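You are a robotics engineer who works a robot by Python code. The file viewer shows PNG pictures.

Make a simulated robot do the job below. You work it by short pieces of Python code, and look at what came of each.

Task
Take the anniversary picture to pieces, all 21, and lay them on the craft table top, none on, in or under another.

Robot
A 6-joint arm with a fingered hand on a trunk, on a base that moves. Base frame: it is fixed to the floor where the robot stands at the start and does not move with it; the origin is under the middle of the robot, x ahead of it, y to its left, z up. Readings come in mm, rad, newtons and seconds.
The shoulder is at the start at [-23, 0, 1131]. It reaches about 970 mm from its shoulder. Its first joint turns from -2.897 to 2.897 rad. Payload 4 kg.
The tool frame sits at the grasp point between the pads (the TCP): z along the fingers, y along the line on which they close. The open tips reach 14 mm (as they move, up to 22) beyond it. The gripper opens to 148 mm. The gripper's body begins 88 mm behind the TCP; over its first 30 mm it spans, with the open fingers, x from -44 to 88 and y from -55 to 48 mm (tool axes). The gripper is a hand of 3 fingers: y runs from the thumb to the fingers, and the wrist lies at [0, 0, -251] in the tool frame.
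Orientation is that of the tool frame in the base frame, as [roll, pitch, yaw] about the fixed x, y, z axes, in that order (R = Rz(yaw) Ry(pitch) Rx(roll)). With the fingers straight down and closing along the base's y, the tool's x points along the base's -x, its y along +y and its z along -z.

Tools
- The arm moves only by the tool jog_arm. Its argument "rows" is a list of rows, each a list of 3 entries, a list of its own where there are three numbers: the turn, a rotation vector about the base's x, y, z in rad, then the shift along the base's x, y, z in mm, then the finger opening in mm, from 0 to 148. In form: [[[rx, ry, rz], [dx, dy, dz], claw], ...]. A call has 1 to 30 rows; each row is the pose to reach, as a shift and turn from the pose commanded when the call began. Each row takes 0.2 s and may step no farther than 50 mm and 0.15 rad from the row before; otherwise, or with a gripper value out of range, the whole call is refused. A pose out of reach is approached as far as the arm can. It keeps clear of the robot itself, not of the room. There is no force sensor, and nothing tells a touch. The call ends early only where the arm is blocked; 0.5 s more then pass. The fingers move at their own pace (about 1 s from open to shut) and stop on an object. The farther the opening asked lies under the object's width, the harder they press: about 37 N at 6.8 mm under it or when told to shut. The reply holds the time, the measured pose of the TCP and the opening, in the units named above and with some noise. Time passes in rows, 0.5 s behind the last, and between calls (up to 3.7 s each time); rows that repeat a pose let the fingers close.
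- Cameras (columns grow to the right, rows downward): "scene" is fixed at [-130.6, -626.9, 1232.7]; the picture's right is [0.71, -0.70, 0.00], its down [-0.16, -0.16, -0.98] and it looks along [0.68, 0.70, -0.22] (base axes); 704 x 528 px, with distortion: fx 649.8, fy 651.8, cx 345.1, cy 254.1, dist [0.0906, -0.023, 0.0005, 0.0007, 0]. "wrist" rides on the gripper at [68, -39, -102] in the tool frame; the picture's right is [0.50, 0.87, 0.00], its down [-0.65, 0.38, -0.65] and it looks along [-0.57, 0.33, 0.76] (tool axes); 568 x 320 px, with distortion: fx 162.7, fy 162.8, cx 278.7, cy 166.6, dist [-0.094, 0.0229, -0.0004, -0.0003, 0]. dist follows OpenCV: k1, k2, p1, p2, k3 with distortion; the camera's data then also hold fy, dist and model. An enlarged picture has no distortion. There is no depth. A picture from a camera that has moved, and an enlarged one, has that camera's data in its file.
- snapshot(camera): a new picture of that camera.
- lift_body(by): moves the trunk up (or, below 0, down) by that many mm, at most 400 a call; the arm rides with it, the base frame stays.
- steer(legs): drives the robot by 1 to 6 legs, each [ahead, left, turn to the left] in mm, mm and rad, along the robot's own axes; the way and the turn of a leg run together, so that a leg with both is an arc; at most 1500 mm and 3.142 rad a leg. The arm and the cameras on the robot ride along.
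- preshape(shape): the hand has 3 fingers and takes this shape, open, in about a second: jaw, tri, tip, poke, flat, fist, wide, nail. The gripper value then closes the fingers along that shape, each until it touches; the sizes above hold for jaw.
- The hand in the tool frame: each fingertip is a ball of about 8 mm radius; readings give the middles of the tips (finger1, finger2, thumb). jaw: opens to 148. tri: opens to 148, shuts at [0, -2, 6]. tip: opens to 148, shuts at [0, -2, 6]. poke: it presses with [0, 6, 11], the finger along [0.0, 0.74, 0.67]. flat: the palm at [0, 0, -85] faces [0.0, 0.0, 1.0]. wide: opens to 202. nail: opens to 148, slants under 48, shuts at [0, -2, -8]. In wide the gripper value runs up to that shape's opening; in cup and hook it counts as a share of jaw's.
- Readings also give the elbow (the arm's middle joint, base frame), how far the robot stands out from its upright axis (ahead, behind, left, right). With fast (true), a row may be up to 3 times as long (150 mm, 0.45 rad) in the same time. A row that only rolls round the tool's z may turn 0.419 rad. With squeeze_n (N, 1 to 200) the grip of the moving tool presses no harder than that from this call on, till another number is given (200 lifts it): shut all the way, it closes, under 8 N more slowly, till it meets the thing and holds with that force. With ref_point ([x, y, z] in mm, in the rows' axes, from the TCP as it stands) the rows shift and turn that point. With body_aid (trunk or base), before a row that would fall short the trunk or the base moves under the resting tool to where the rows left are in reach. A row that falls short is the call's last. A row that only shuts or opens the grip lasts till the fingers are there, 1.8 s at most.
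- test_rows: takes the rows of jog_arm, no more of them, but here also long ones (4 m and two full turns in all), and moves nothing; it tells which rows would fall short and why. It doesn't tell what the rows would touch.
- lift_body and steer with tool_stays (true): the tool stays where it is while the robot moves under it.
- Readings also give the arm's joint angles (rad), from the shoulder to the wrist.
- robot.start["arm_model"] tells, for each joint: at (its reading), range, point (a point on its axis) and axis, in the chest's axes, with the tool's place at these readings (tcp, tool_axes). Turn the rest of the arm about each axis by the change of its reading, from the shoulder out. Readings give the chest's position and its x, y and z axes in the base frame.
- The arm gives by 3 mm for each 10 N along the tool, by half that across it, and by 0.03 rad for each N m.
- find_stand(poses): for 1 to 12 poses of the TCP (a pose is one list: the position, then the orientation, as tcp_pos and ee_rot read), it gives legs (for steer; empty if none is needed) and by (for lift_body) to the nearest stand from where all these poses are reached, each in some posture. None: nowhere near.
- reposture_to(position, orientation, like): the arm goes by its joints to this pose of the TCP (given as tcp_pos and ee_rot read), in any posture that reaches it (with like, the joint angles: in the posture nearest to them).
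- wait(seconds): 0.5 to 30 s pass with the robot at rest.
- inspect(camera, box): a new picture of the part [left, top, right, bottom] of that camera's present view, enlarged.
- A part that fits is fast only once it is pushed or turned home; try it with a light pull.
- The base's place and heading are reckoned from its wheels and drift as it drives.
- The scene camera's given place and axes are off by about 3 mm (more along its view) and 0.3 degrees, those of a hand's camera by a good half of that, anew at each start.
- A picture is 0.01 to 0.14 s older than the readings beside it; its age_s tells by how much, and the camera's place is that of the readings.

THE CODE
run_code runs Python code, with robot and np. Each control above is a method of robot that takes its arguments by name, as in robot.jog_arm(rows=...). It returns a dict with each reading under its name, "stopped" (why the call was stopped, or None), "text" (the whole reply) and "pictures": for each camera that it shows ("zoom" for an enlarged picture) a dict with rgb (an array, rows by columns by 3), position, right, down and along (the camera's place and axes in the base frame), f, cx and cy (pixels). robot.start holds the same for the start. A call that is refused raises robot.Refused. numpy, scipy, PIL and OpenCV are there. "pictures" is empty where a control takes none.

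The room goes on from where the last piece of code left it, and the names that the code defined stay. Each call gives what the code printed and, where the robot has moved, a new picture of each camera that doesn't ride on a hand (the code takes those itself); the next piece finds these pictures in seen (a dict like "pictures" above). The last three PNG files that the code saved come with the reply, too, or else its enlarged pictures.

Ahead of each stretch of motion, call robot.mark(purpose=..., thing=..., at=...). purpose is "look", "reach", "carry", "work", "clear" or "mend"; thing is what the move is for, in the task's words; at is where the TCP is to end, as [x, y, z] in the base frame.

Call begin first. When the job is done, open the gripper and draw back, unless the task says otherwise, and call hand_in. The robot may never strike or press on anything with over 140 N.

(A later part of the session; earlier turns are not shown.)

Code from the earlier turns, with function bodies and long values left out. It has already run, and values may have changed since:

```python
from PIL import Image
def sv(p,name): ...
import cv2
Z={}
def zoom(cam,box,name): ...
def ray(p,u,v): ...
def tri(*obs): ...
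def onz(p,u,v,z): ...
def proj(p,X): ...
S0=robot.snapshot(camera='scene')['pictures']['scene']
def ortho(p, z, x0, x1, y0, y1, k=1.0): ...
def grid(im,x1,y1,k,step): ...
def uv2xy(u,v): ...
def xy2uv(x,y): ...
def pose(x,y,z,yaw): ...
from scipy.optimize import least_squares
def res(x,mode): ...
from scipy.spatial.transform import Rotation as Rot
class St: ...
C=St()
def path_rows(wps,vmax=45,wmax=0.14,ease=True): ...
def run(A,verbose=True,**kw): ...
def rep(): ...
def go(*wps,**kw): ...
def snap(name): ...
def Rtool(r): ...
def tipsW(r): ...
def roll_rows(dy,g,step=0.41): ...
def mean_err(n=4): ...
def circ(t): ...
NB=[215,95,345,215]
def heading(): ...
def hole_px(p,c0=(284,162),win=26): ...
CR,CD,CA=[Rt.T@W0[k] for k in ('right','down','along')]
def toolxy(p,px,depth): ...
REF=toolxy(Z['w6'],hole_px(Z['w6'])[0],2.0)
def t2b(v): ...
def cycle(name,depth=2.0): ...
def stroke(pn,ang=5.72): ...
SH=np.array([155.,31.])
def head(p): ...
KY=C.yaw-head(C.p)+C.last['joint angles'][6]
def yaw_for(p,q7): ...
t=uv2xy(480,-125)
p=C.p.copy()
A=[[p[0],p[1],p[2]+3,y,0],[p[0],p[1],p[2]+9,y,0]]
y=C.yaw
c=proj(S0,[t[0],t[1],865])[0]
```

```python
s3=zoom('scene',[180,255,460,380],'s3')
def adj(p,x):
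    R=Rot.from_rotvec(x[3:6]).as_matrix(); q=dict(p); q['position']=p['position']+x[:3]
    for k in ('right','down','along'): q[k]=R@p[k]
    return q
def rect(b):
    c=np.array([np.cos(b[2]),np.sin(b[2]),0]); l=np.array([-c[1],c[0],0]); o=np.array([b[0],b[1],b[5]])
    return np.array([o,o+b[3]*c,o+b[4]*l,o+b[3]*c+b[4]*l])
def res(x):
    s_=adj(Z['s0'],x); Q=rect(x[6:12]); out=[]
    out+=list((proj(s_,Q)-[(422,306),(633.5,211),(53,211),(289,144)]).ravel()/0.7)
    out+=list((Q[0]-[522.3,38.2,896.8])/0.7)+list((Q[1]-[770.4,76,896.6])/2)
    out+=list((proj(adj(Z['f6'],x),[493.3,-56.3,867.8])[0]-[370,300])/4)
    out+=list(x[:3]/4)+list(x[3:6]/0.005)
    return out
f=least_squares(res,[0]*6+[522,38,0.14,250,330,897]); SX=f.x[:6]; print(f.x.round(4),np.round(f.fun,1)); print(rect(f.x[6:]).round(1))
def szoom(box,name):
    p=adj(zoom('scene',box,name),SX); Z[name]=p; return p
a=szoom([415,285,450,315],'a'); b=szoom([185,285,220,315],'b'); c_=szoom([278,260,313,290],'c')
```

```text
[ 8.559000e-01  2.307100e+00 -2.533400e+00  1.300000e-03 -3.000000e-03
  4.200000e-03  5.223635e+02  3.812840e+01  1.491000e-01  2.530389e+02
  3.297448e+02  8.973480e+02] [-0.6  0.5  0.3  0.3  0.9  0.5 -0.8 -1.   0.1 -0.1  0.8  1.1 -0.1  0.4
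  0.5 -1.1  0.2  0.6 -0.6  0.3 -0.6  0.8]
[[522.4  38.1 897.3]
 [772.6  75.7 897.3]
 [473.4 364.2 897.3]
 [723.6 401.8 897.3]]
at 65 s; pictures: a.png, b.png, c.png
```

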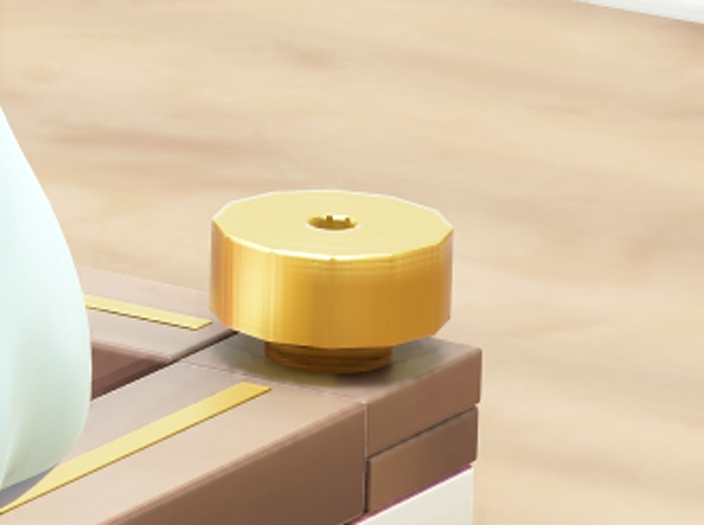

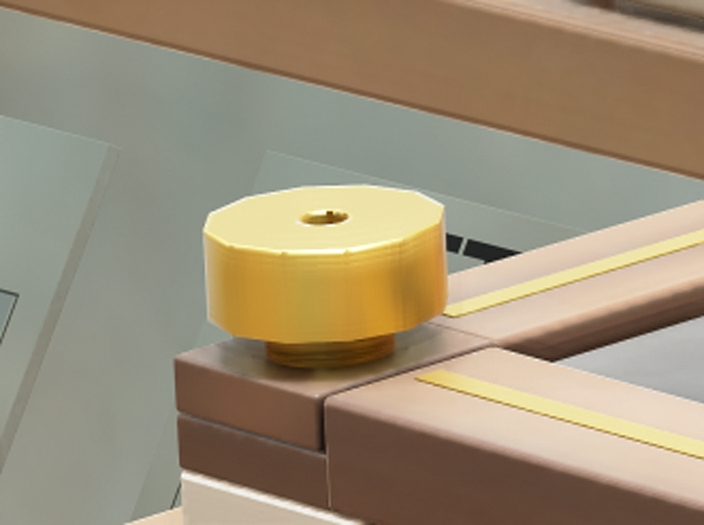

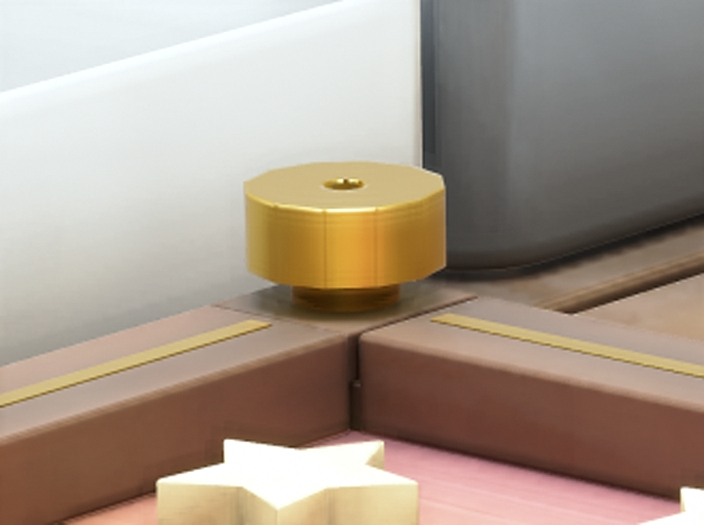

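```python
NUT={'FR':onz(a,332,222,897.3),'NL':onz(b,325,217,897.3),'FL':onz(c_,343,184,897.3)}; print(NUT)
def release(g,up=1.5):
    run([[C.p[0],C.p[1],C.p[2]+up,C.yaw,g],[C.p[0],C.p[1],C.p[2]+up,C.yaw,g]][:1],verbose=False)
robot.mark(purpose='clear',thing='near right thumb nut',at=[C.p[0],C.p[1],900])
run([[C.p[0],C.p[1],867.5,C.yaw,38],[C.p[0],C.p[1],868,C.yaw,44]])
n=NUT['FR']; yT=yaw_for(n,2.9)
robot.mark(purpose='reach',thing='far right thumb nut',at=[n[0],n[1],900])
p=C.p.copy(); y=C.yaw
A=path_rows([(p[0],p[1],905,y,44),(p[0]+30,p[1]+10,950,y-0.5,44),(n[0],n[1],955,yT+0.15,44),(n[0],n[1],925,yT,44)],vmax=42,wmax=0.38)
print(len(A)); run(A,fast=True)
zoom('wrist',[200,70,360,215],'wa')
```

```text
{'FR': array([769.94973947,  75.70542904, 897.3       ]), 'NL': array([473.1695095 , 366.25464415, 897.3       ]), 'FL': array([723.94861577, 402.73635451, 897.3       ])}
t 66.0 cmd [492.9 -55.3 868. ] err [ 0.8 -1.5 -0.1] rot err [ 0.005  0.003 -0.001] gap 44.0 43.2 tips [[25.3, 15.3, 5.5], [-25.5, 15.0, 7.0], [-0.2, -30.0, 6.7]] q7 -1.81
14
t 69.2 cmd [769.9  75.7 925. ] err [ 0.6  0.1 -0.7] rot err [ 0.002  0.004 -0.   ] gap 44.0 44.5 tips [[25.9, 14.4, 5.5], [-25.5, 15.0, 7.0], [-0.2, -29.8, 6.1]] q7 2.92
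at 69 s; pictures: scene, wa.png
```

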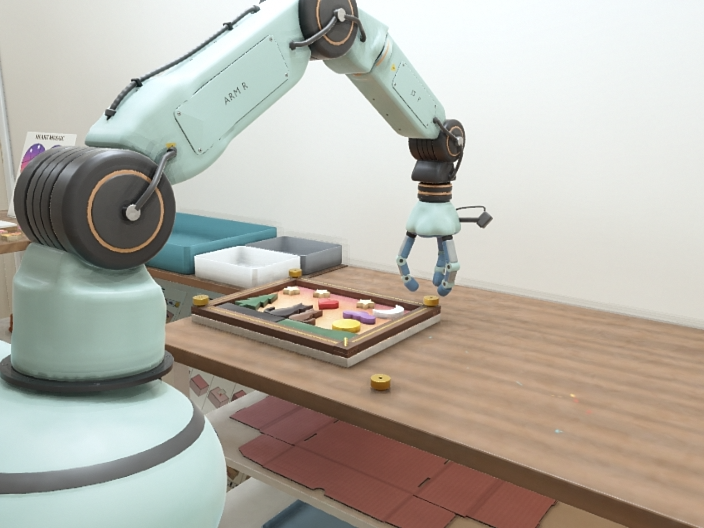

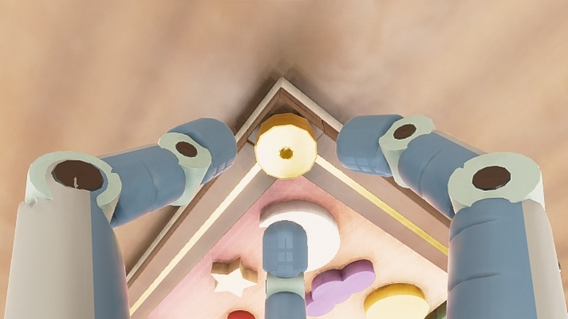

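```python
def wfix(p):
    q=dict(p); B=np.c_[p['right'],p['down'],p['along']]; T=np.c_[CR,CD,CA]; R=B@np.linalg.inv(T)
    q['position']=np.array(p['position'])-R@[REF[0],REF[1],0]; q['R']=R; return q
def tiles(nx=3,ny=3,box=(0,0,568,290)):
    out=[]; xs=np.linspace(box[0],box[2],nx+1); ys=np.linspace(box[1],box[3],ny+1)
    for i in range(nx):
        for j in range(ny):
            b=[max(0,xs[i]-4),max(0,ys[j]-4),min(568,xs[i+1]+4),min(320,ys[j+1]+4)]
            out.append(wfix(robot.inspect(camera='wrist',box=[float(x) for x in b])['pictures']['zoom']))
    return out
VIEWS={}
VIEWS['FR']=tiles(4,4)
p=zoom('wrist',[200,70,360,215],'wa'); px,sc=hole_px(p,(286,153),12); print(px,sc)
o=toolxy(p,px,C.last['tcp_pos'][2]-896.8)-REF; print(o, onz(wfix(p),*px,896.8))
assert np.linalg.norm(o)<5
pn=C.p+t2b(o); pn[2]=899.7
run([[pn[0],pn[1],914,C.yaw,42],[pn[0],pn[1],904,C.yaw,40],[*pn,C.yaw,38]])
p=zoom('wrist',NB,'wa'); px,sc=hole_px(p); o=toolxy(p,px,2.3)-REF; print(px,sc,o)
assert np.linalg.norm(o)<3
def stroke(pn,ang=5.8,test=False):
    run([[*pn,C.yaw,C.g-4],[*pn,C.yaw,0]],verbose=False)
    z0=C.last['tcp_pos'][2]; c,_=circ(C.last['fingertips']); g=C.last['finger_gap']
    p2=pn+[0,0,0.9]
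    A=[[*p2,C.yaw+0.1,0]]+[[*p2,a[3]+0.1,0] for a in roll_rows(ang-0.1,0)]
    if test: A+=[[*(p2+[0,0,2.1]),C.yaw+ang,0]]
    run(A,verbose=False)
    e=C.last['tcp_pos'][2]-C.p[2]
    p=zoom('wrist',NB,'wb')
    print(' grip off',c.round(1),'gap',g,C.last['finger_gap'],'z0',z0,'cmd',C.p.round(1),'zerr %.1f'%e,'hole',hole_px(p)[0].round(1),'q7',C.last['joint angles'][6])
    return e
def cycle(name,depth=2.3,ang=5.8,test=False,down=0):
    robot.mark(purpose='work',thing=name,at=C.p.tolist())
    pn=C.p-[0,0,down]
    run([[*pn,C.yaw,37]],verbose=False)
    run(roll_rows(-ang,37),verbose=False)
    p=zoom('wrist',NB,'wa'); px,sc=hole_px(p); o=toolxy(p,px,depth)-REF
    print('hole',px.round(1),round(sc),'off',o.round(1),'z',C.last['tcp_pos'][2])
    assert np.linalg.norm(o)<4
    return stroke(C.p+t2b(o),ang,test)
robot.mark(purpose='work',thing='far right thumb nut',at=pn.tolist())
stroke(C.p+t2b(o))
szoom([375,250,492,338],'f5')
```

```text
[292.84887048 155.05112667] 99.37579
[1.69780765 4.03721587] [766.68697701  73.72429995 896.8       ]
t 70.3 cmd [766.5  72.9 899.7] err [-0.3  1.3 -0.8] rot err [0.002 0.002 0.005] gap 38.0 38.1 tips [[23.5, 13.7, 5.6], [-23.9, 14.0, 6.2], [0.0, -27.6, 6.3]] q7 2.913
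[279.01370114 158.54854526] 204.27763 [-0.25242279 -1.31747551]
 grip off [-1.2 -3.8] gap 26.8 26.4 z0 897.8 cmd [767.7  73.6 900.6] zerr -2.0 hole [275.9 157.6] q7 -2.882
at 75 s; pictures: scene, wa.png, wb.png, f5.png
```

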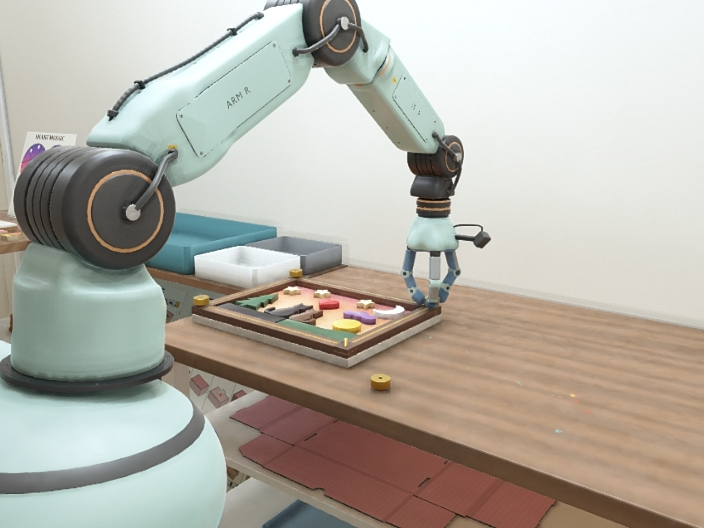

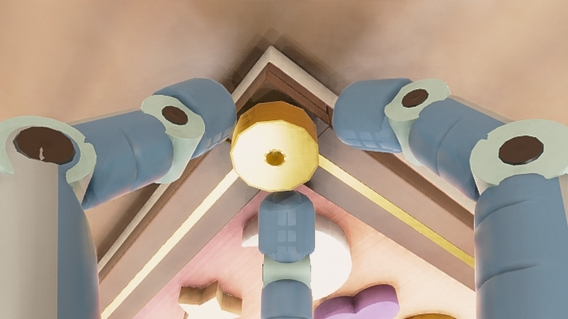

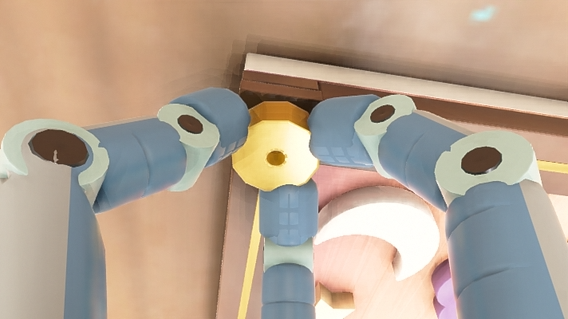

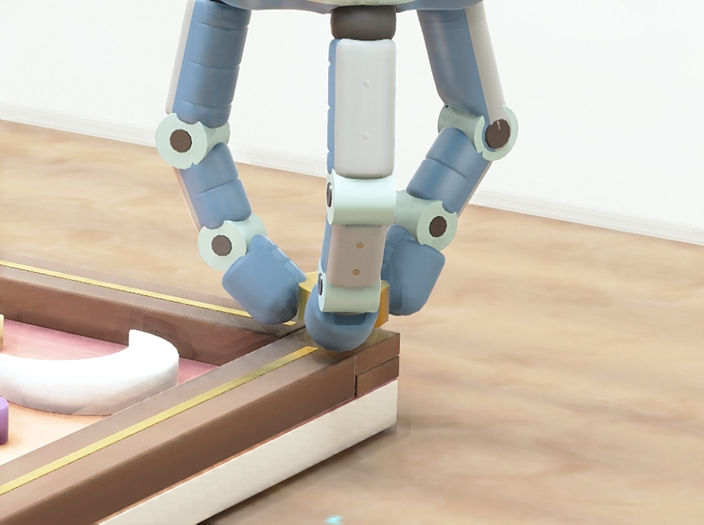

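```python
def hole_px(p,c0=(284,161),win=20,dbg=False):
    im=cv2.GaussianBlur(p['rgb'],(0,0),0.8)
    g=im[...,1]
    bg=cv2.morphologyEx(g,cv2.MORPH_CLOSE,cv2.getStructuringElement(cv2.MORPH_ELLIPSE,(27,27)))
    d=(bg.astype(np.float32)-g)
    ds=cv2.GaussianBlur(d,(0,0),4)
    x0,y0=int(c0[0]),int(c0[1]); sub=ds[y0-win:y0+win+1,x0-win:x0+win+1]
    j,i=np.unravel_index(sub.argmax(),sub.shape); X,Y=x0-win+i,y0-win+j
    yy,xx=np.mgrid[:g.shape[0],:g.shape[1]]
    m=((d>0.45*sub.max())&(np.hypot(xx-X,yy-Y)<15)).astype(np.uint8)
    m=cv2.morphologyEx(m,cv2.MORPH_OPEN,np.ones((2,2),np.uint8))
    nl,lab,st,cen=cv2.connectedComponentsWithStats(m); k=1+st[1:,4].argmax()
    hull=cv2.convexHull(np.argwhere(lab==k)[:,::-1].astype(np.int32)); M=cv2.moments(hull)
    return np.array([M['m10']/M['m00']-0.5,M['m01']/M['m00']-0.5]),M['m00']
ims=[]
for n_ in ['w5','w6','w7','w8','w9','w10','w11','wa','wb']:
    px,a_=hole_px(Z[n_]); print(n_,px.round(1),a_)
    im=cv2.resize(Z[n_]['rgb'][130:190,250:310],None,fx=4,fy=4,interpolation=cv2.INTER_CUBIC); cv2.drawMarker(im,(int((px[0]-250+.5)*4),int((px[1]-130+.5)*4)),(0,0,255),0,30); ims.append(im)
Image.fromarray(np.vstack([np.hstack(ims[i:i+3]) for i in (0,3,6)])).save('a.png')
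s3=zoom('scene',[180,255,460,380],'s3')
```

```text
w5 [283.9 158.7] 195.5
w6 [283.7 160.7] 193.5
w7 [282.6 158.4] 216.0
w8 [288.9 155.7] 210.0
w9 [284.8 161. ] 216.0
w10 [286.1 162.5] 208.0
w11 [283.3 162.4] 209.5
wa [275.1 158.5] 207.0
wb [276.  158.2] 211.0
at 75 s; pictures: a.png, s3.png
```

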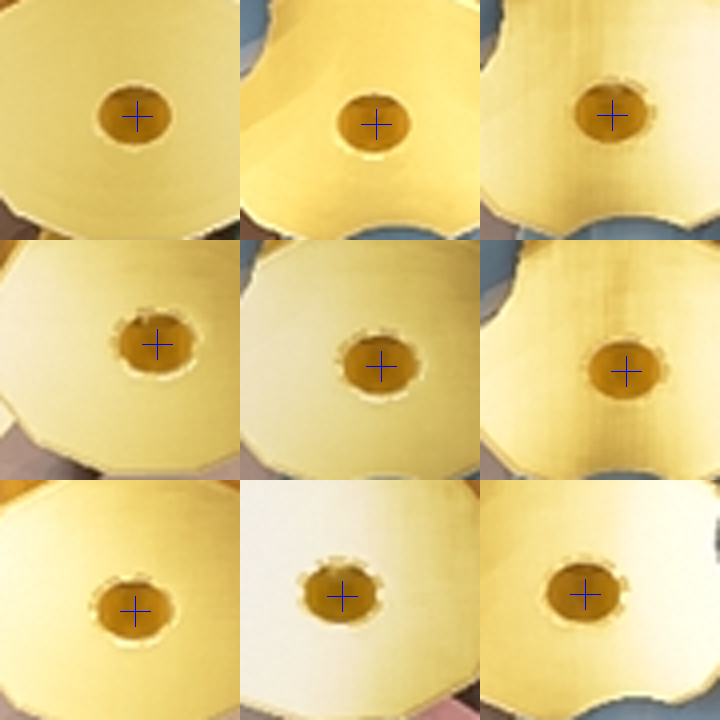

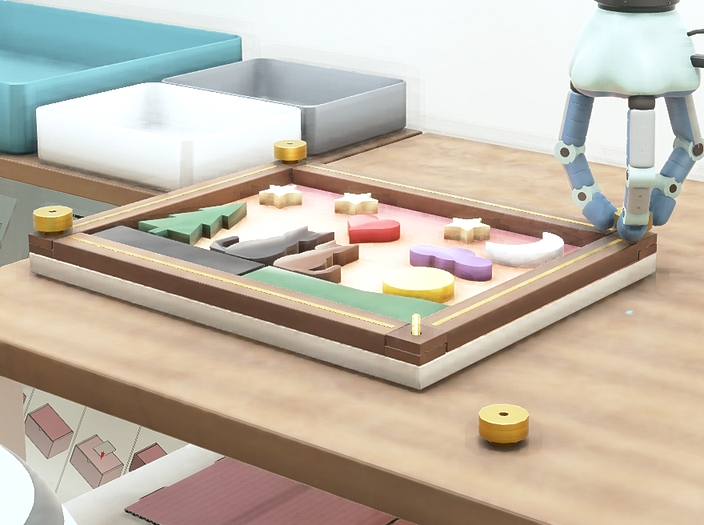

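```python
REF=toolxy(Z['w6'],hole_px(Z['w6'])[0],2.0); print(REF)
def cycle(name,depth=2.3,ang=5.8,back=5.8,test=False,down=0):
    robot.mark(purpose='work',thing=name,at=C.p.tolist())
    pn=C.p-[0,0,down]
    run([[*pn,C.yaw,37]],verbose=False)
    run(roll_rows(-back,37),verbose=False)
    p=zoom('wrist',NB,'wa'); px,sc=hole_px(p); o=toolxy(p,px,depth)-REF
    print('hole',px.round(1),round(sc),'off',o.round(1),'z',C.last['tcp_pos'][2])
    assert np.linalg.norm(o)<5 and 150<sc<260
    return stroke(C.p+t2b(o),ang,test)
nm='far right thumb nut'
cycle(nm,down=-0.6); cycle(nm); cycle(nm); e=cycle(nm,ang=2.6,test=True)
szoom([375,250,492,338],'f5')
```

```text
[1.33564062 0.48361964]
hole [283.9 154.5] 208 off [ 1.9 -1. ] z 900.7
 grip off [-1.6 -1. ] gap 24.0 23.6 z0 899.0 cmd [769.2  72.1 902.1] zerr -1.4 hole [285.6 163.2] q7 -2.89
hole [286.  158.2] 210 off [1.  0.3] z 902.6
 grip off [-0.1 -1. ] gap 23.2 24.1 z0 902.5 cmd [769.2  71.  903. ] zerr -0.5 hole [285.5 160.3] q7 -2.889
hole [285.7 160.8] 201 off [0.1 0.7] z 902.4
 grip off [-3.9 -1.5] gap 26.2 25.3 z0 903.7 cmd [768.6  70.8 903.9] zerr -1.0 hole [281.3 166.5] q7 -2.885
hole [278.9 159.6] 205 off [-0.6 -1.4] z 901.8
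 grip off [-0.7 -0.4] gap 28.9 28.9 z0 902.8 cmd [769.8  71.7 906.9] zerr -0.7 hole [281.5 161.4] q7 0.316
at 113 s; pictures: scene, wa.png, wb.png, f5.png
```

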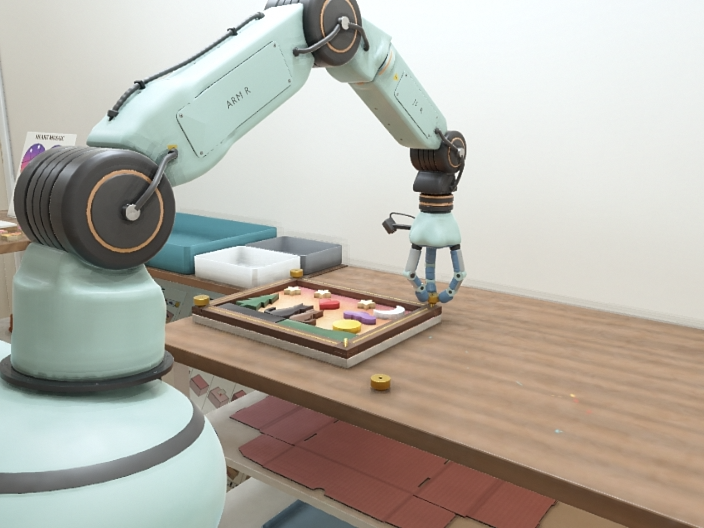

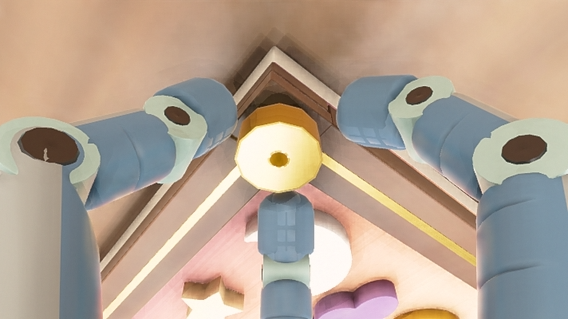

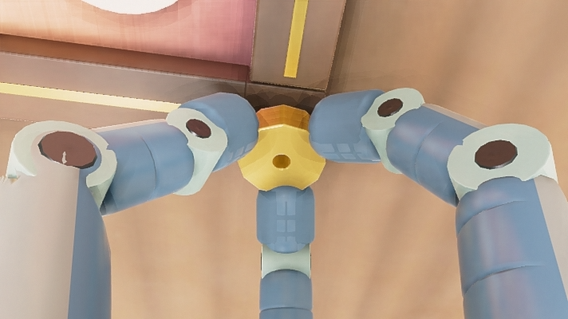

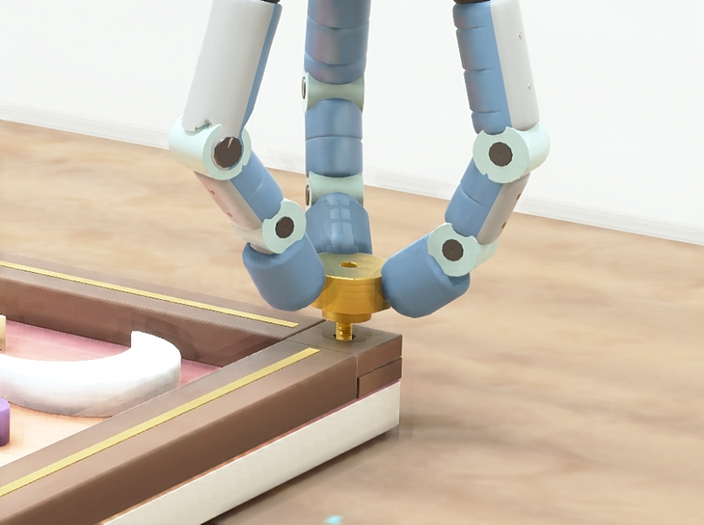

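```python
def lift_nut(name,t,dyaw):
    robot.mark(purpose='carry',thing=name,at=[t[0],t[1],868])
    p=C.p.copy(); y=C.yaw
    run([[p[0],p[1],p[2]+2,y,0],[p[0],p[1],p[2]+5,y,0]])
    e=C.last['tcp_pos'][2]-C.p[2]
    assert e>-2.2, 'still held'
    d=np.r_[t-p[:2],0]; d/=np.linalg.norm(d)
    go((p[0],p[1],935,y,0),(p[0]+d[0]*30,p[1]+d[1]*30,945,y+dyaw*0.15,0),(t[0],t[1],930,y+dyaw*0.85,0),(t[0],t[1],876,y+dyaw,0),verbose=False)
    run([[t[0],t[1],z,C.yaw,0] for z in (871.5,869)])
    c=proj(S0,[t[0],t[1],865])[0]; szoom([c[0]-58,c[1]-50,c[0]+59,c[1]+38],'f5'); zoom('wrist',NB,'wb')
t=uv2xy(540,-125)
lift_nut(nm,t,-0.9)
```

```text
t 114.8 cmd [769.8  71.7 911.9] err [ 0.7  0.2 -0.4] rot err [ 0.007  0.001 -0.005] gap 0.0 28.8 tips [[14.7, 9.2, 3.9], [-15.8, 8.8, 4.0], [0.0, -18.8, 4.8]] q7 0.321
t 117.9 cmd [552.3 -46.7 869. ] err [-0.5  0.3 -0.7] rot err [ 0.001  0.004 -0.001] gap 0.0 28.5 tips [[14.0, 7.8, 4.0], [-17.4, 9.3, 5.4], [0.0, -18.8, 4.8]] q7 0.88
at 118 s; pictures: scene, f5.png, wb.png
```

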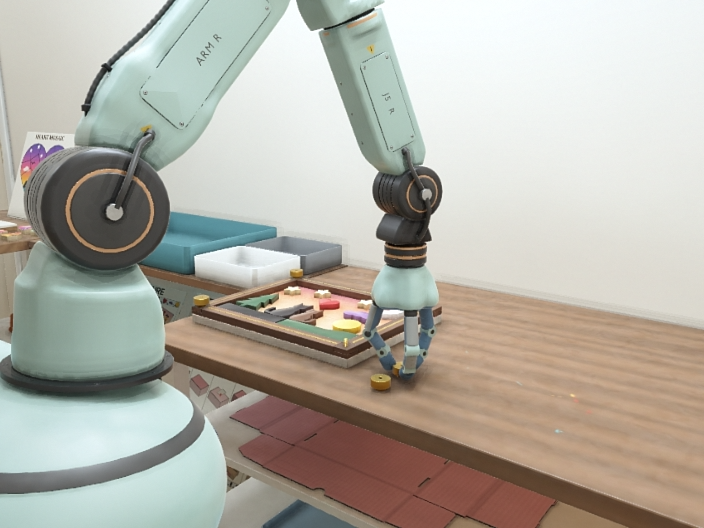

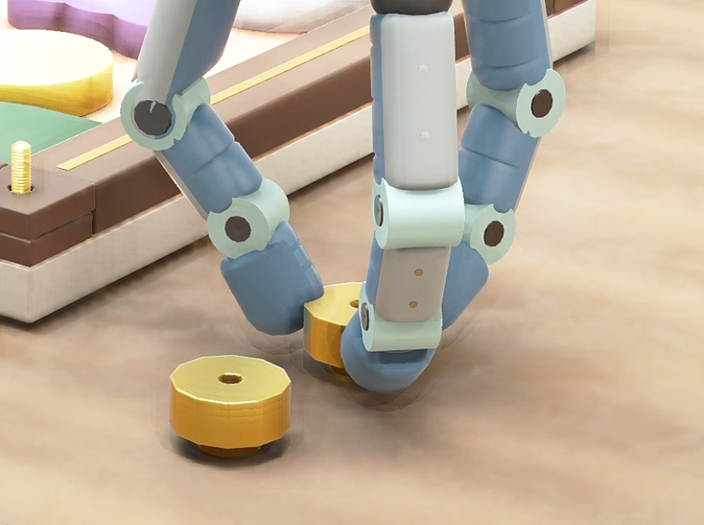

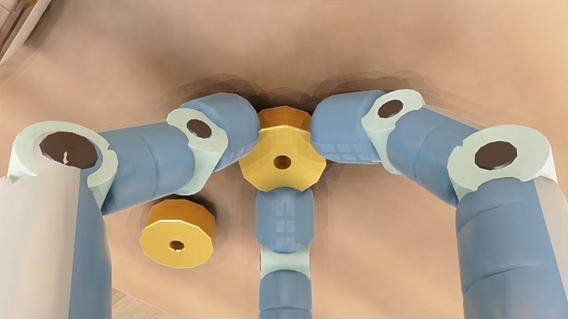

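```python
def drop_nut(name):
    run([[C.p[0],C.p[1],868,C.yaw,0]],verbose=False)
    robot.mark(purpose='clear',thing=name,at=[C.p[0],C.p[1],905])
    run([[C.p[0],C.p[1],868,C.yaw,40]],verbose=False)
def to_nut(name,n):
    yT=yaw_for(n,2.88)
    robot.mark(purpose='reach',thing=name,at=[n[0],n[1],900])
    p=C.p.copy(); y=C.yaw; d=np.r_[n[:2]-p[:2],0]; d/=np.linalg.norm(d)
    A=path_rows([(p[0],p[1],905,y,42),(p[0]+d[0]*30,p[1]+d[1]*30,950,y+0.1*(yT-y),44),(n[0],n[1],955,yT-0.05*(yT-y),44),(n[0],n[1],928,yT,44)],vmax=44,wmax=0.38)
    print(len(A),np.abs(np.diff(A[:,3])).max()); run(A,fast=bool(np.abs(np.diff(A[:,3])).max()>0.145))
    zoom('wrist',[200,70,360,215],'wa')
drop_nut(nm)
nm='near left thumb nut'
to_nut(nm,NUT['NL']); snap('a')
```

```text
13 0.09911944414987339
t 123.0 cmd [473.2 366.3 928. ] err [ 0.9 -1.5 -0.5] rot err [0.002 0.005 0.005] gap 44.0 43.4 tips [[25.9, 15.0, 6.2], [-25.4, 15.3, 6.3], [0.1, -30.5, 6.5]] q7 3.012
at 123 s; pictures: scene, wa.png, a.png
```

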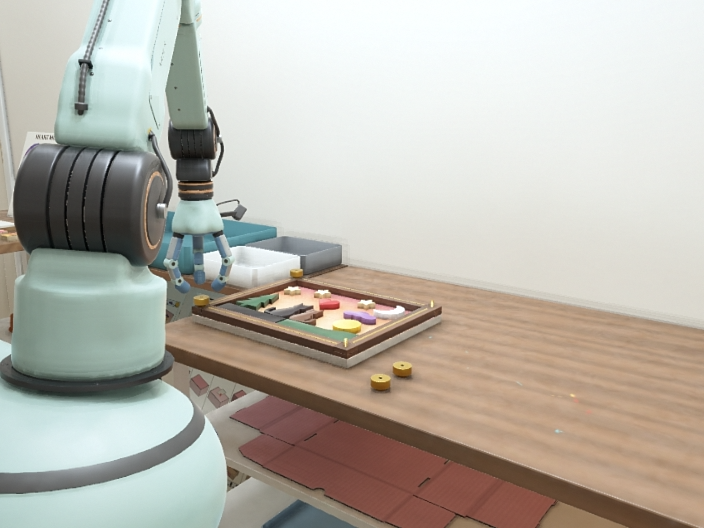

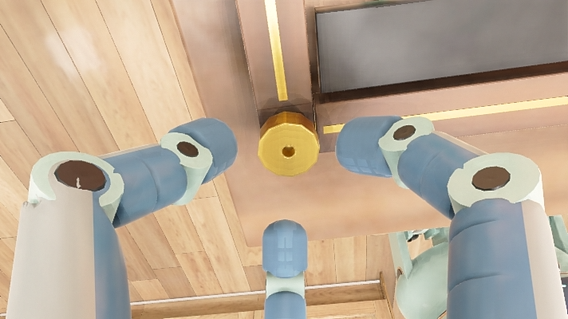

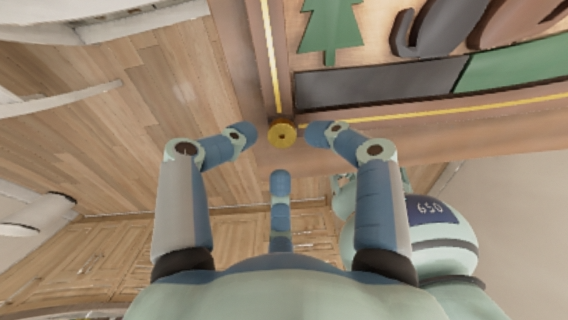

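```python
VIEWS['NL']=tiles(4,4)
def down_to_nut(z=900.0):
    p=zoom('wrist',[200,70,360,215],'wa'); px,sc=hole_px(p,(286,153),14)
    o=toolxy(p,px,C.last['tcp_pos'][2]-896.8)-REF; print(px,sc,o,onz(wfix(p),*px,896.8))
    assert np.linalg.norm(o)<6
    pn=C.p+t2b(o); pn[2]=z; y=C.yaw+(C.last['joint angles'][6]-2.9)
    run([[pn[0],pn[1],916,(C.yaw+y)/2,42],[pn[0],pn[1],905,y,40],[*pn,y,38]])
    p=zoom('wrist',NB,'wa'); px,sc=hole_px(p); o=toolxy(p,px,2.3)-REF; print(px,sc,o)
    assert np.linalg.norm(o)<3.5
    return C.p+t2b(o)
pn=down_to_nut()
robot.mark(purpose='work',thing=nm,at=pn.tolist())
stroke(pn); cycle(nm); cycle(nm); cycle(nm); e=cycle(nm,ang=2.6,test=True)
szoom([145,250,262,338],'f5')
```

```text
[288.4342723  151.44835681] 106.5 [0.72927143 2.24326004] [471.90831087 364.33914474 896.8       ]
t 123.9 cmd [472.7 363.9 900. ] err [ 0.4 -1.5  0.3] rot err [ 0.001  0.004 -0.   ] gap 38.0 36.8 tips [[22.2, 13.4, 5.5], [-21.7, 12.9, 5.6], [0.6, -26.2, 6.6]] q7 2.915
[282.31662382 152.51713796] 194.5 [ 2.26409071 -1.79724005]
 grip off [-2.3  0.5] gap 24.6 24.3 z0 899.7 cmd [475.5 364.7 900.9] zerr -1.0 hole [285.9 164.3] q7 -2.883
hole [285.7 163.2] 186 off [-0.7  1.2] z 899.5
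 grip off [-1.  -1.4] gap 31.2 30.0 z0 899.8 cmd [474.3 363.9 901.8] zerr -0.5 hole [283.2 161.6] q7 -2.896
hole [282.  158.8] 194 off [ 0.2 -0.7] z 901.3
 grip off [-0.6  0.1] gap 23.0 23.4 z0 901.2 cmd [474.8 364.5 902.7] zerr -2.9 hole [282.2 161. ] q7 -2.883
hole [286.7 159.5] 193 off [0.7 0.7] z 902.7
 grip off [ 0.1 -1.4] gap 29.9 30.0 z0 899.8 cmd [475.1 363.6 903.6] zerr -1.5 hole [287.3 161.5] q7 -2.89
hole [286.2 158.5] 192 off [0.9 0.4] z 903.2
 grip off [-3.2 -1.8] gap 26.1 25.8 z0 902.7 cmd [475.8 362.9 906.6] zerr -2.3 hole [277.2 158.6] q7 0.302
at 167 s; pictures: scene, wa.png, wb.png, f5.png
```

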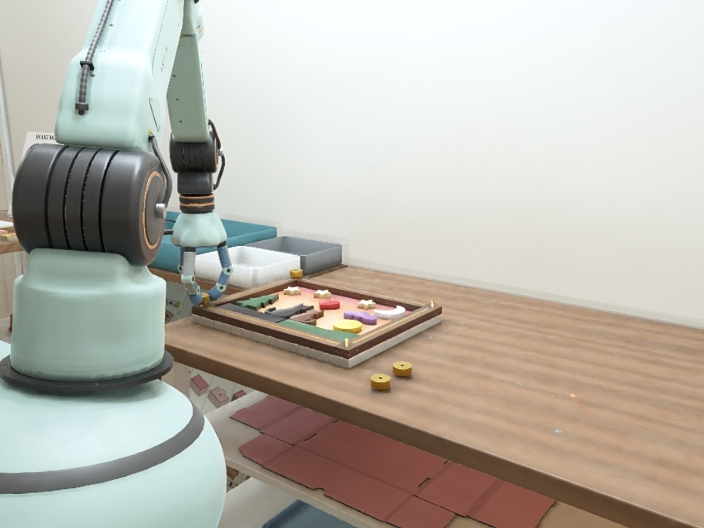

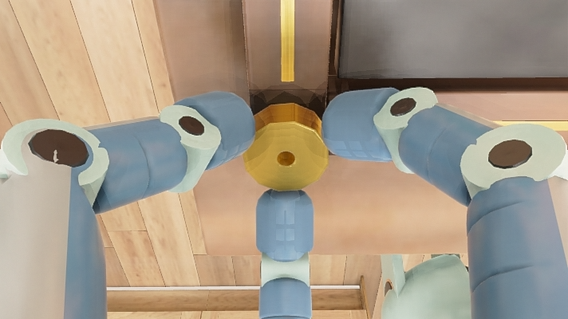

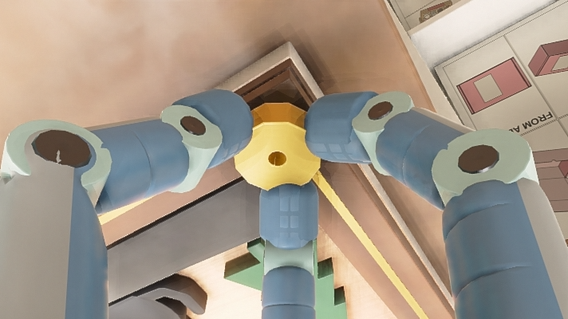

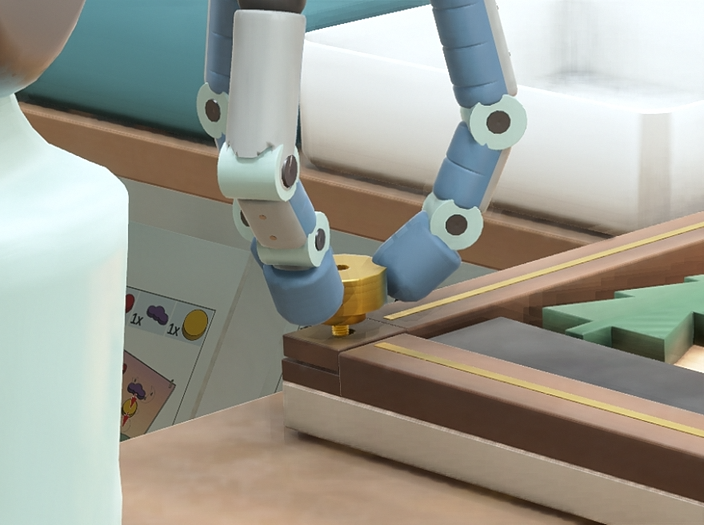

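```python
VIEWS['NL2']=tiles(4,4)
robot.mark(purpose='work',thing=nm,at=C.p.tolist())
run(roll_rows(1.6,0))
zoom('wrist',NB,'wb'); szoom([145,250,262,338],'f5')
```

```text
t 167.9 cmd [475.8 362.9 906.6] err [-3.6  0.4 -1. ] rot err [-0.006 -0.004  0.005] gap 0.0 26.1 tips [[12.6, 7.4, 5.0], [-14.5, 10.0, 5.0], [0.2, -20.2, 4.9]] q7 -1.304
at 168 s; pictures: scene, wb.png, f5.png
```

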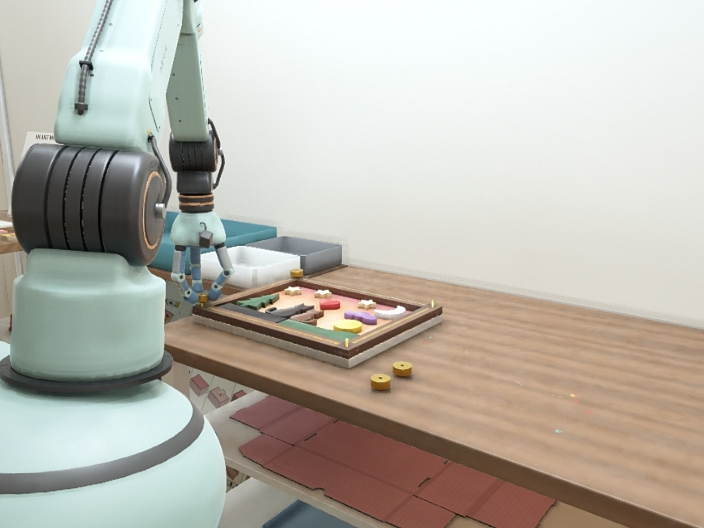

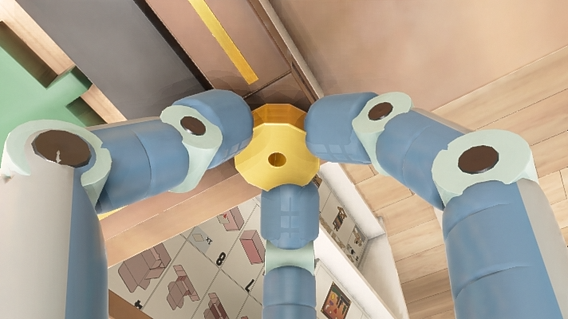

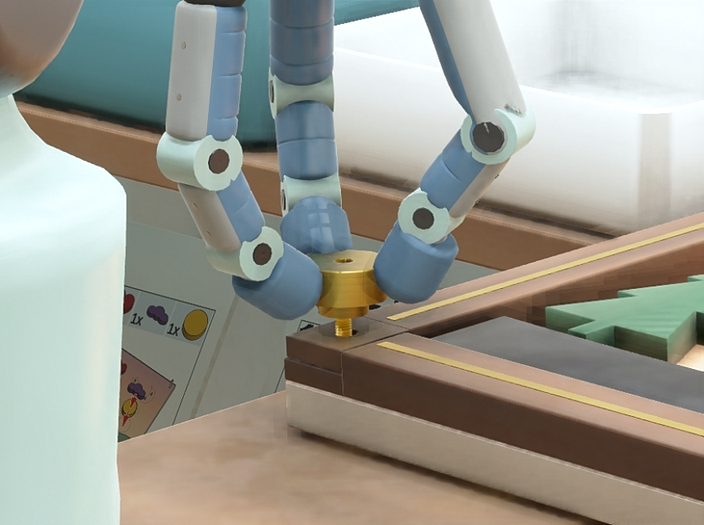

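```python
def lift_nut(name,t,dyaw,shift=(0,0)):
    robot.mark(purpose='carry',thing=name,at=[t[0],t[1],868])
    p=C.p+[shift[0],shift[1],0]; y=C.yaw
    run([[p[0],p[1],p[2]+2,y,0],[p[0],p[1],p[2]+5,y,0]])
    e=C.last['tcp_pos'][2]-C.p[2]
    assert e>-2.2, 'still held'
    d=np.r_[t-p[:2],0]; d/=np.linalg.norm(d)
    go((p[0],p[1],935,y,0),(p[0]+d[0]*30,p[1]+d[1]*30,948,y+dyaw*0.1,0),(t[0],t[1],935,y+dyaw*0.9,0),(t[0],t[1],876,y+dyaw,0),verbose=False)
    run([[t[0],t[1],z,C.yaw,0] for z in (871.5,868.5)])
    c=proj(S0,[t[0],t[1],865])[0]; szoom([c[0]-58,c[1]-50,c[0]+59,c[1]+38],'f5'); zoom('wrist',NB,'wb')
t=uv2xy(600,-125)
lift_nut(nm,t,-2.0,shift=(-2.5,0.7))
```

```text
t 168.8 cmd [473.3 363.6 911.6] err [-0.6  0.1 -1.1] rot err [-0.004 -0.004  0.004] gap 0.0 26.1 tips [[12.6, 7.4, 5.0], [-15.5, 9.4, 5.5], [0.0, -20.7, 3.3]] q7 -1.297
t 173.0 cmd [611.7 -38.1 868.5] err [0.2 0.7 1.3] rot err [-0.002  0.001  0.004] gap 0.0 26.0 tips [[12.0, 6.1, 5.4], [-16.5, 8.2, 4.8], [0.3, -22.2, 5.0]] q7 -0.426
at 173 s; pictures: scene, f5.png, wb.png
```

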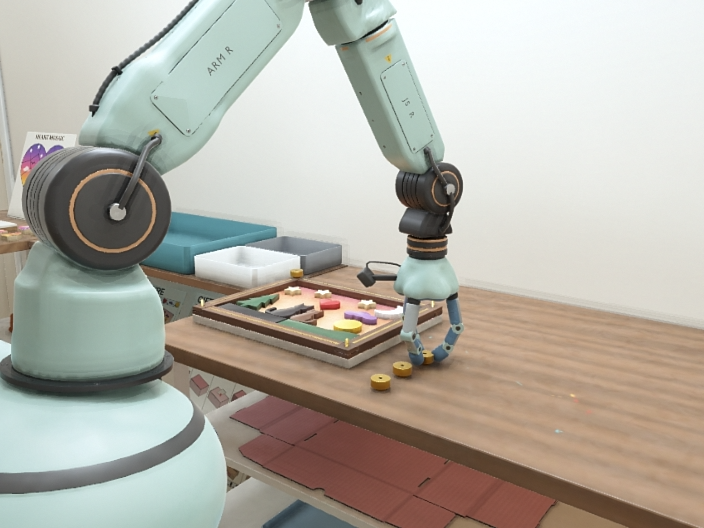

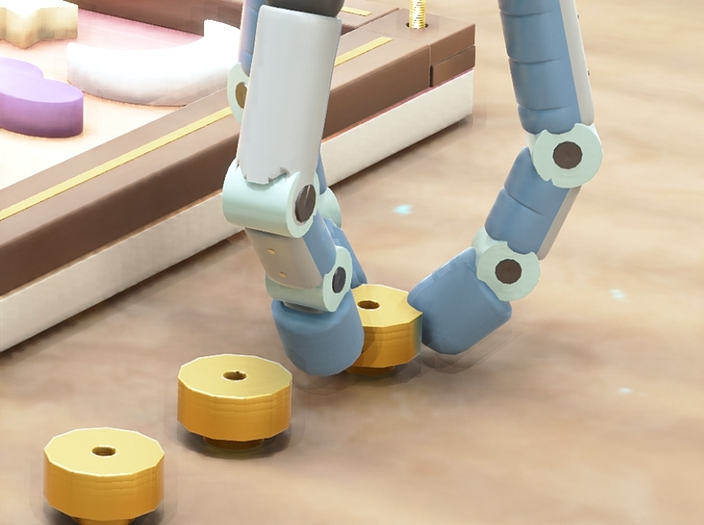

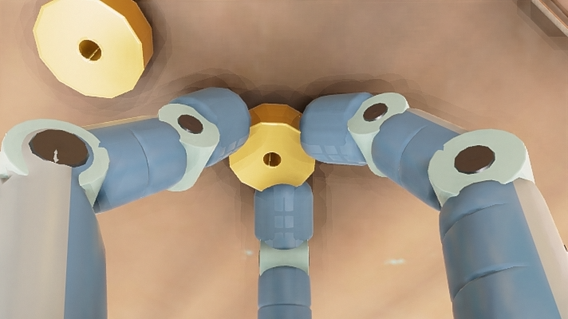

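```python
def ortho_uv(ps,z,u0,u1,v0,v1,k=2.0):
    if isinstance(ps,dict): ps=[ps]
    us=np.arange(u1,u0,-1/k); vs=np.arange(v1,v0,-1/k); U,V=np.meshgrid(us,vs,indexing='ij')
    X,Y=uv2xy(U,V); P=np.c_[X.ravel(),Y.ravel(),np.full(X.size,z)]
    out=np.zeros(U.shape+(3,),np.uint8); best=np.full(U.shape,-1.0)
    for p in ps:
        uv=proj(p,P); D=P-p['position']; c=(D@p['along'])/np.linalg.norm(D,axis=1); uv[c<0.2]=-100
        uv=uv.reshape(U.shape+(2,)).astype(np.float32); h,w=p['rgb'].shape[:2]
        m=np.minimum(np.minimum(uv[...,0],w-1-uv[...,0]),np.minimum(uv[...,1],h-1-uv[...,1]))
        im=cv2.remap(p['rgb'],uv[...,0]-0.0,uv[...,1]-0.0,cv2.INTER_CUBIC); sel=(m>0)&(m>best)
        out[sel]=im[sel]; best[sel]=m[sel]
    return out
def gridl(im,u1,v1,k,step,al=0.35):
    g=grid(im,u1,v1,k,step); o=(im*(1-al)+g*al).astype(np.uint8); m=(g.sum(2)<60)&(im.sum(2)>=60); o[m]=0; return o
Image.fromarray(gridl(ortho_uv(VIEWS['NL2'],897,400,1000,0,600,1.2),1000,600,1.2,50)).save('a.png')
Image.fromarray(gridl(ortho_uv(VIEWS['FR'],897,400,1000,0,600,1.2),1000,600,1.2,50)).save('b.png')
Image.fromarray(gridl(ortho_uv(adj(Z['s3'],SX),855,400,1000,0,600,1.2),1000,600,1.2,50)).save('c.png')
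print(xy2uv(*NUT['FL'][:2]))
```

```text
[773.98898909 295.36285189]
at 173 s; pictures: a.png, b.png, c.png
```

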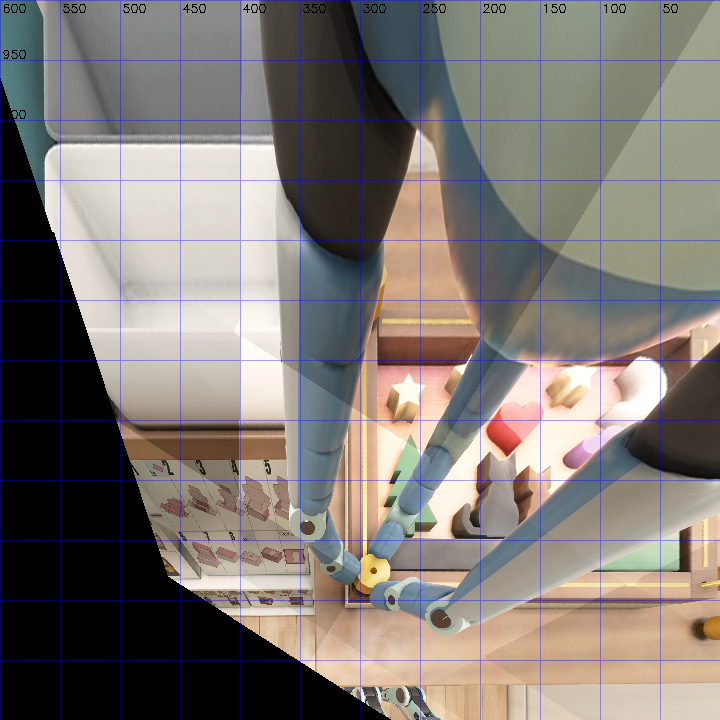

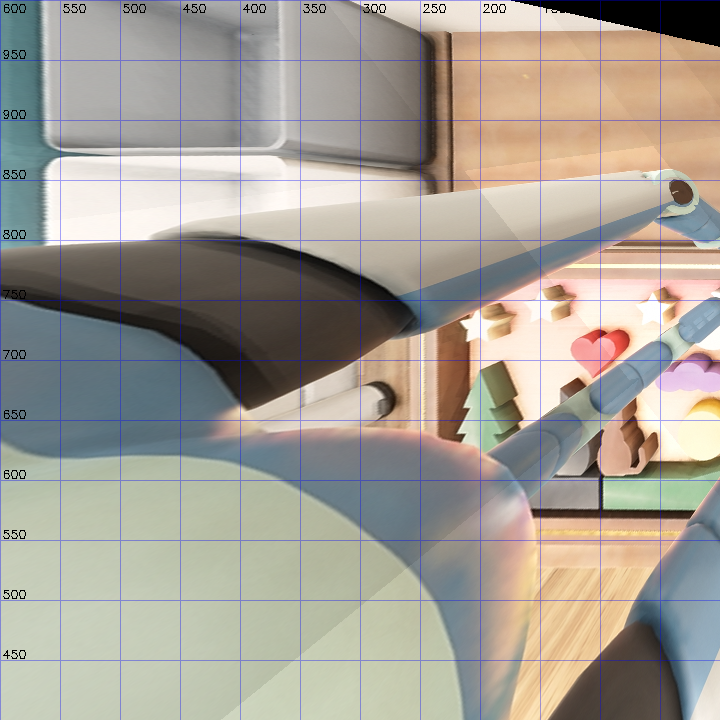

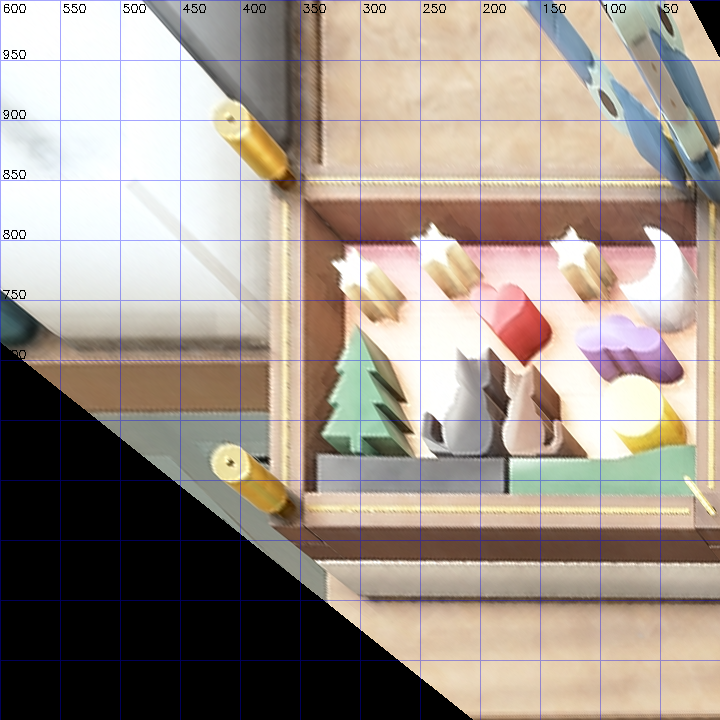

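```python
robot.mark(purpose='clear',thing=nm,at=[C.p[0],C.p[1],905])
run([[C.p[0],C.p[1],869.3,C.yaw,41]],verbose=False)
c_=szoom([278,260,313,290],'c')
nm='far left thumb nut'
NUT['FL']=np.array([725.5,400.5,897])
def to_nut(name,n,q7=2.8):
    yT=yaw_for(n,q7)
    robot.mark(purpose='reach',thing=name,at=[n[0],n[1],900])
    p=C.p.copy(); y=C.yaw; d=np.r_[n[:2]-p[:2],0]; d/=np.linalg.norm(d)
    A=path_rows([(p[0],p[1],905,y,42),(p[0]+d[0]*30,p[1]+d[1]*30,950,y+0.1*(yT-y),44),(n[0],n[1],955,yT-0.05*(yT-y),44),(n[0],n[1],928,yT,44)],vmax=44,wmax=0.38)
    print(len(A),np.abs(np.diff(A[:,3])).max()); run(A,fast=bool(np.abs(np.diff(A[:,3])).max()>0.145))
    zoom('wrist',[200,70,360,215],'wa')
to_nut(nm,NUT['FL'],2.8); snap('a')
```

```text
14 0.24052724141276222
t 177.3 cmd [725.5 400.5 928. ] err [ 0.5 -1.7  0.1] rot err [-0.003  0.001 -0.001] gap 44.0 43.9 tips [[24.9, 13.4, 5.8], [-25.2, 14.8, 5.7], [-0.1, -29.6, 6.4]] q7 2.855
at 177 s; pictures: scene, c.png, wa.png, a.png
```

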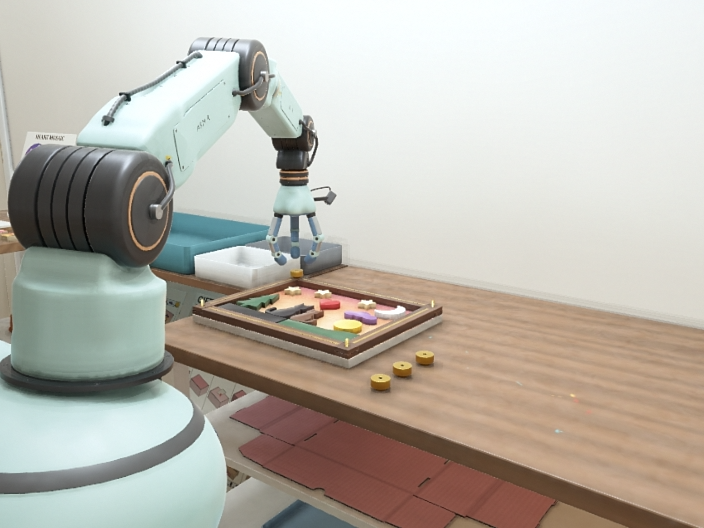

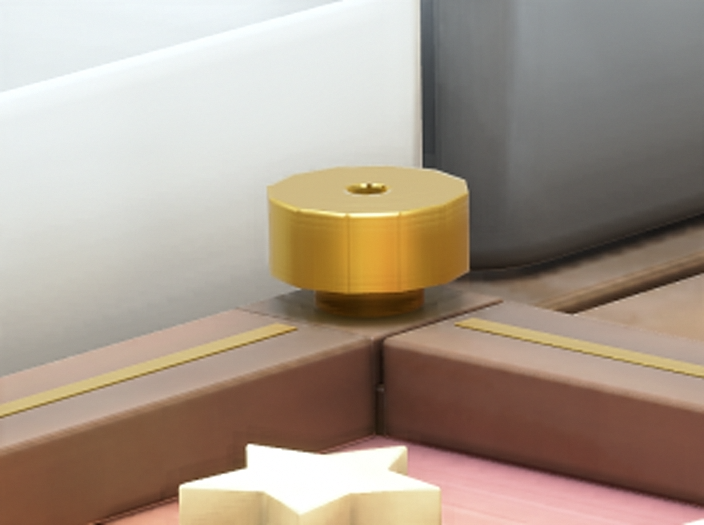

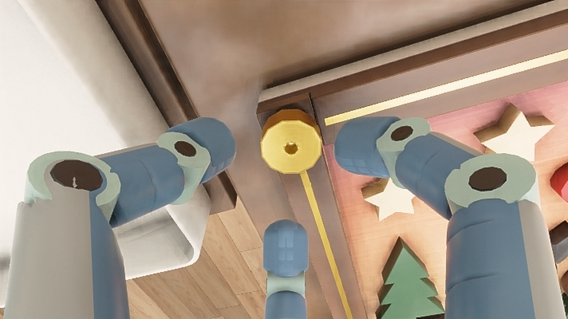

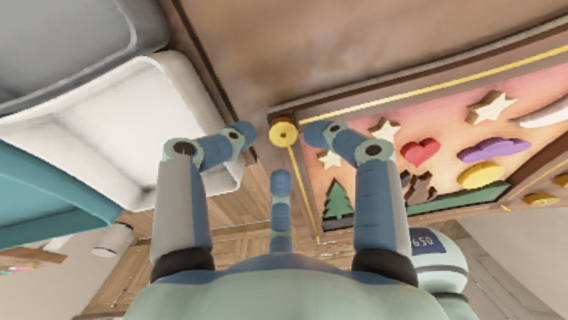

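```python
VIEWS['FL']=tiles(4,4)
pn=down_to_nut(900.2)
robot.mark(purpose='work',thing=nm,at=pn.tolist())
stroke(pn); cycle(nm); cycle(nm); cycle(nm); e=cycle(nm,ang=3.8,test=True)
szoom([238,225,355,313],'f5')
```

```text
[291.13585434 148.64145658] 119.0 [2.2438168  2.74143659] [725.11882448 396.85673518 896.8       ]
t 178.4 cmd [725.5 397.  900.2] err [ 0.1  0.  -0.5] rot err [-0.001  0.004 -0.001] gap 38.0 37.8 tips [[22.2, 13.9, 5.6], [-23.3, 13.5, 5.5], [0.0, -25.4, 5.8]] q7 2.896
[281.69810508 163.92807924] 193.5 [-1.58708923  0.21608992]
 grip off [ 0.3 -0.7] gap 22.9 22.9 z0 897.9 cmd [724.2 397.9 901.1] zerr -2.2 hole [285.7 162.4] q7 -2.901
hole [287.  159.6] 199 off [0.7 0.8] z 900.2
 grip off [-1.1 -1. ] gap 29.2 29.8 z0 900.9 cmd [724.1 396.8 902. ] zerr -1.1 hole [280.9 159.5] q7 -2.902
hole [281.2 159.1] 202 off [-0.1 -0.8] z 902.7
 grip off [-1.1 -1.3] gap 30.8 29.9 z0 902.4 cmd [724.7 397.5 902.9] zerr -0.8 hole [280.6 158.4] q7 -2.911
hole [286.1 157.5] 202 off [1.2 0.1] z 902.3
 grip off [-0.9 -0.4] gap 30.3 30.1 z0 903.1 cmd [725.5 396.6 903.8] zerr -1.4 hole [287.9 157.8] q7 -2.904
hole [285.  158.6] 200 off [0.7 0.1] z 903.7
 grip off [-1.3  0.6] gap 23.7 23.7 z0 903.5 cmd [726.  396.1 906.8] zerr -3.8 hole [283.5 163. ] q7 -0.908
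at 222 s; pictures: scene, wa.png, wb.png, f5.png
```

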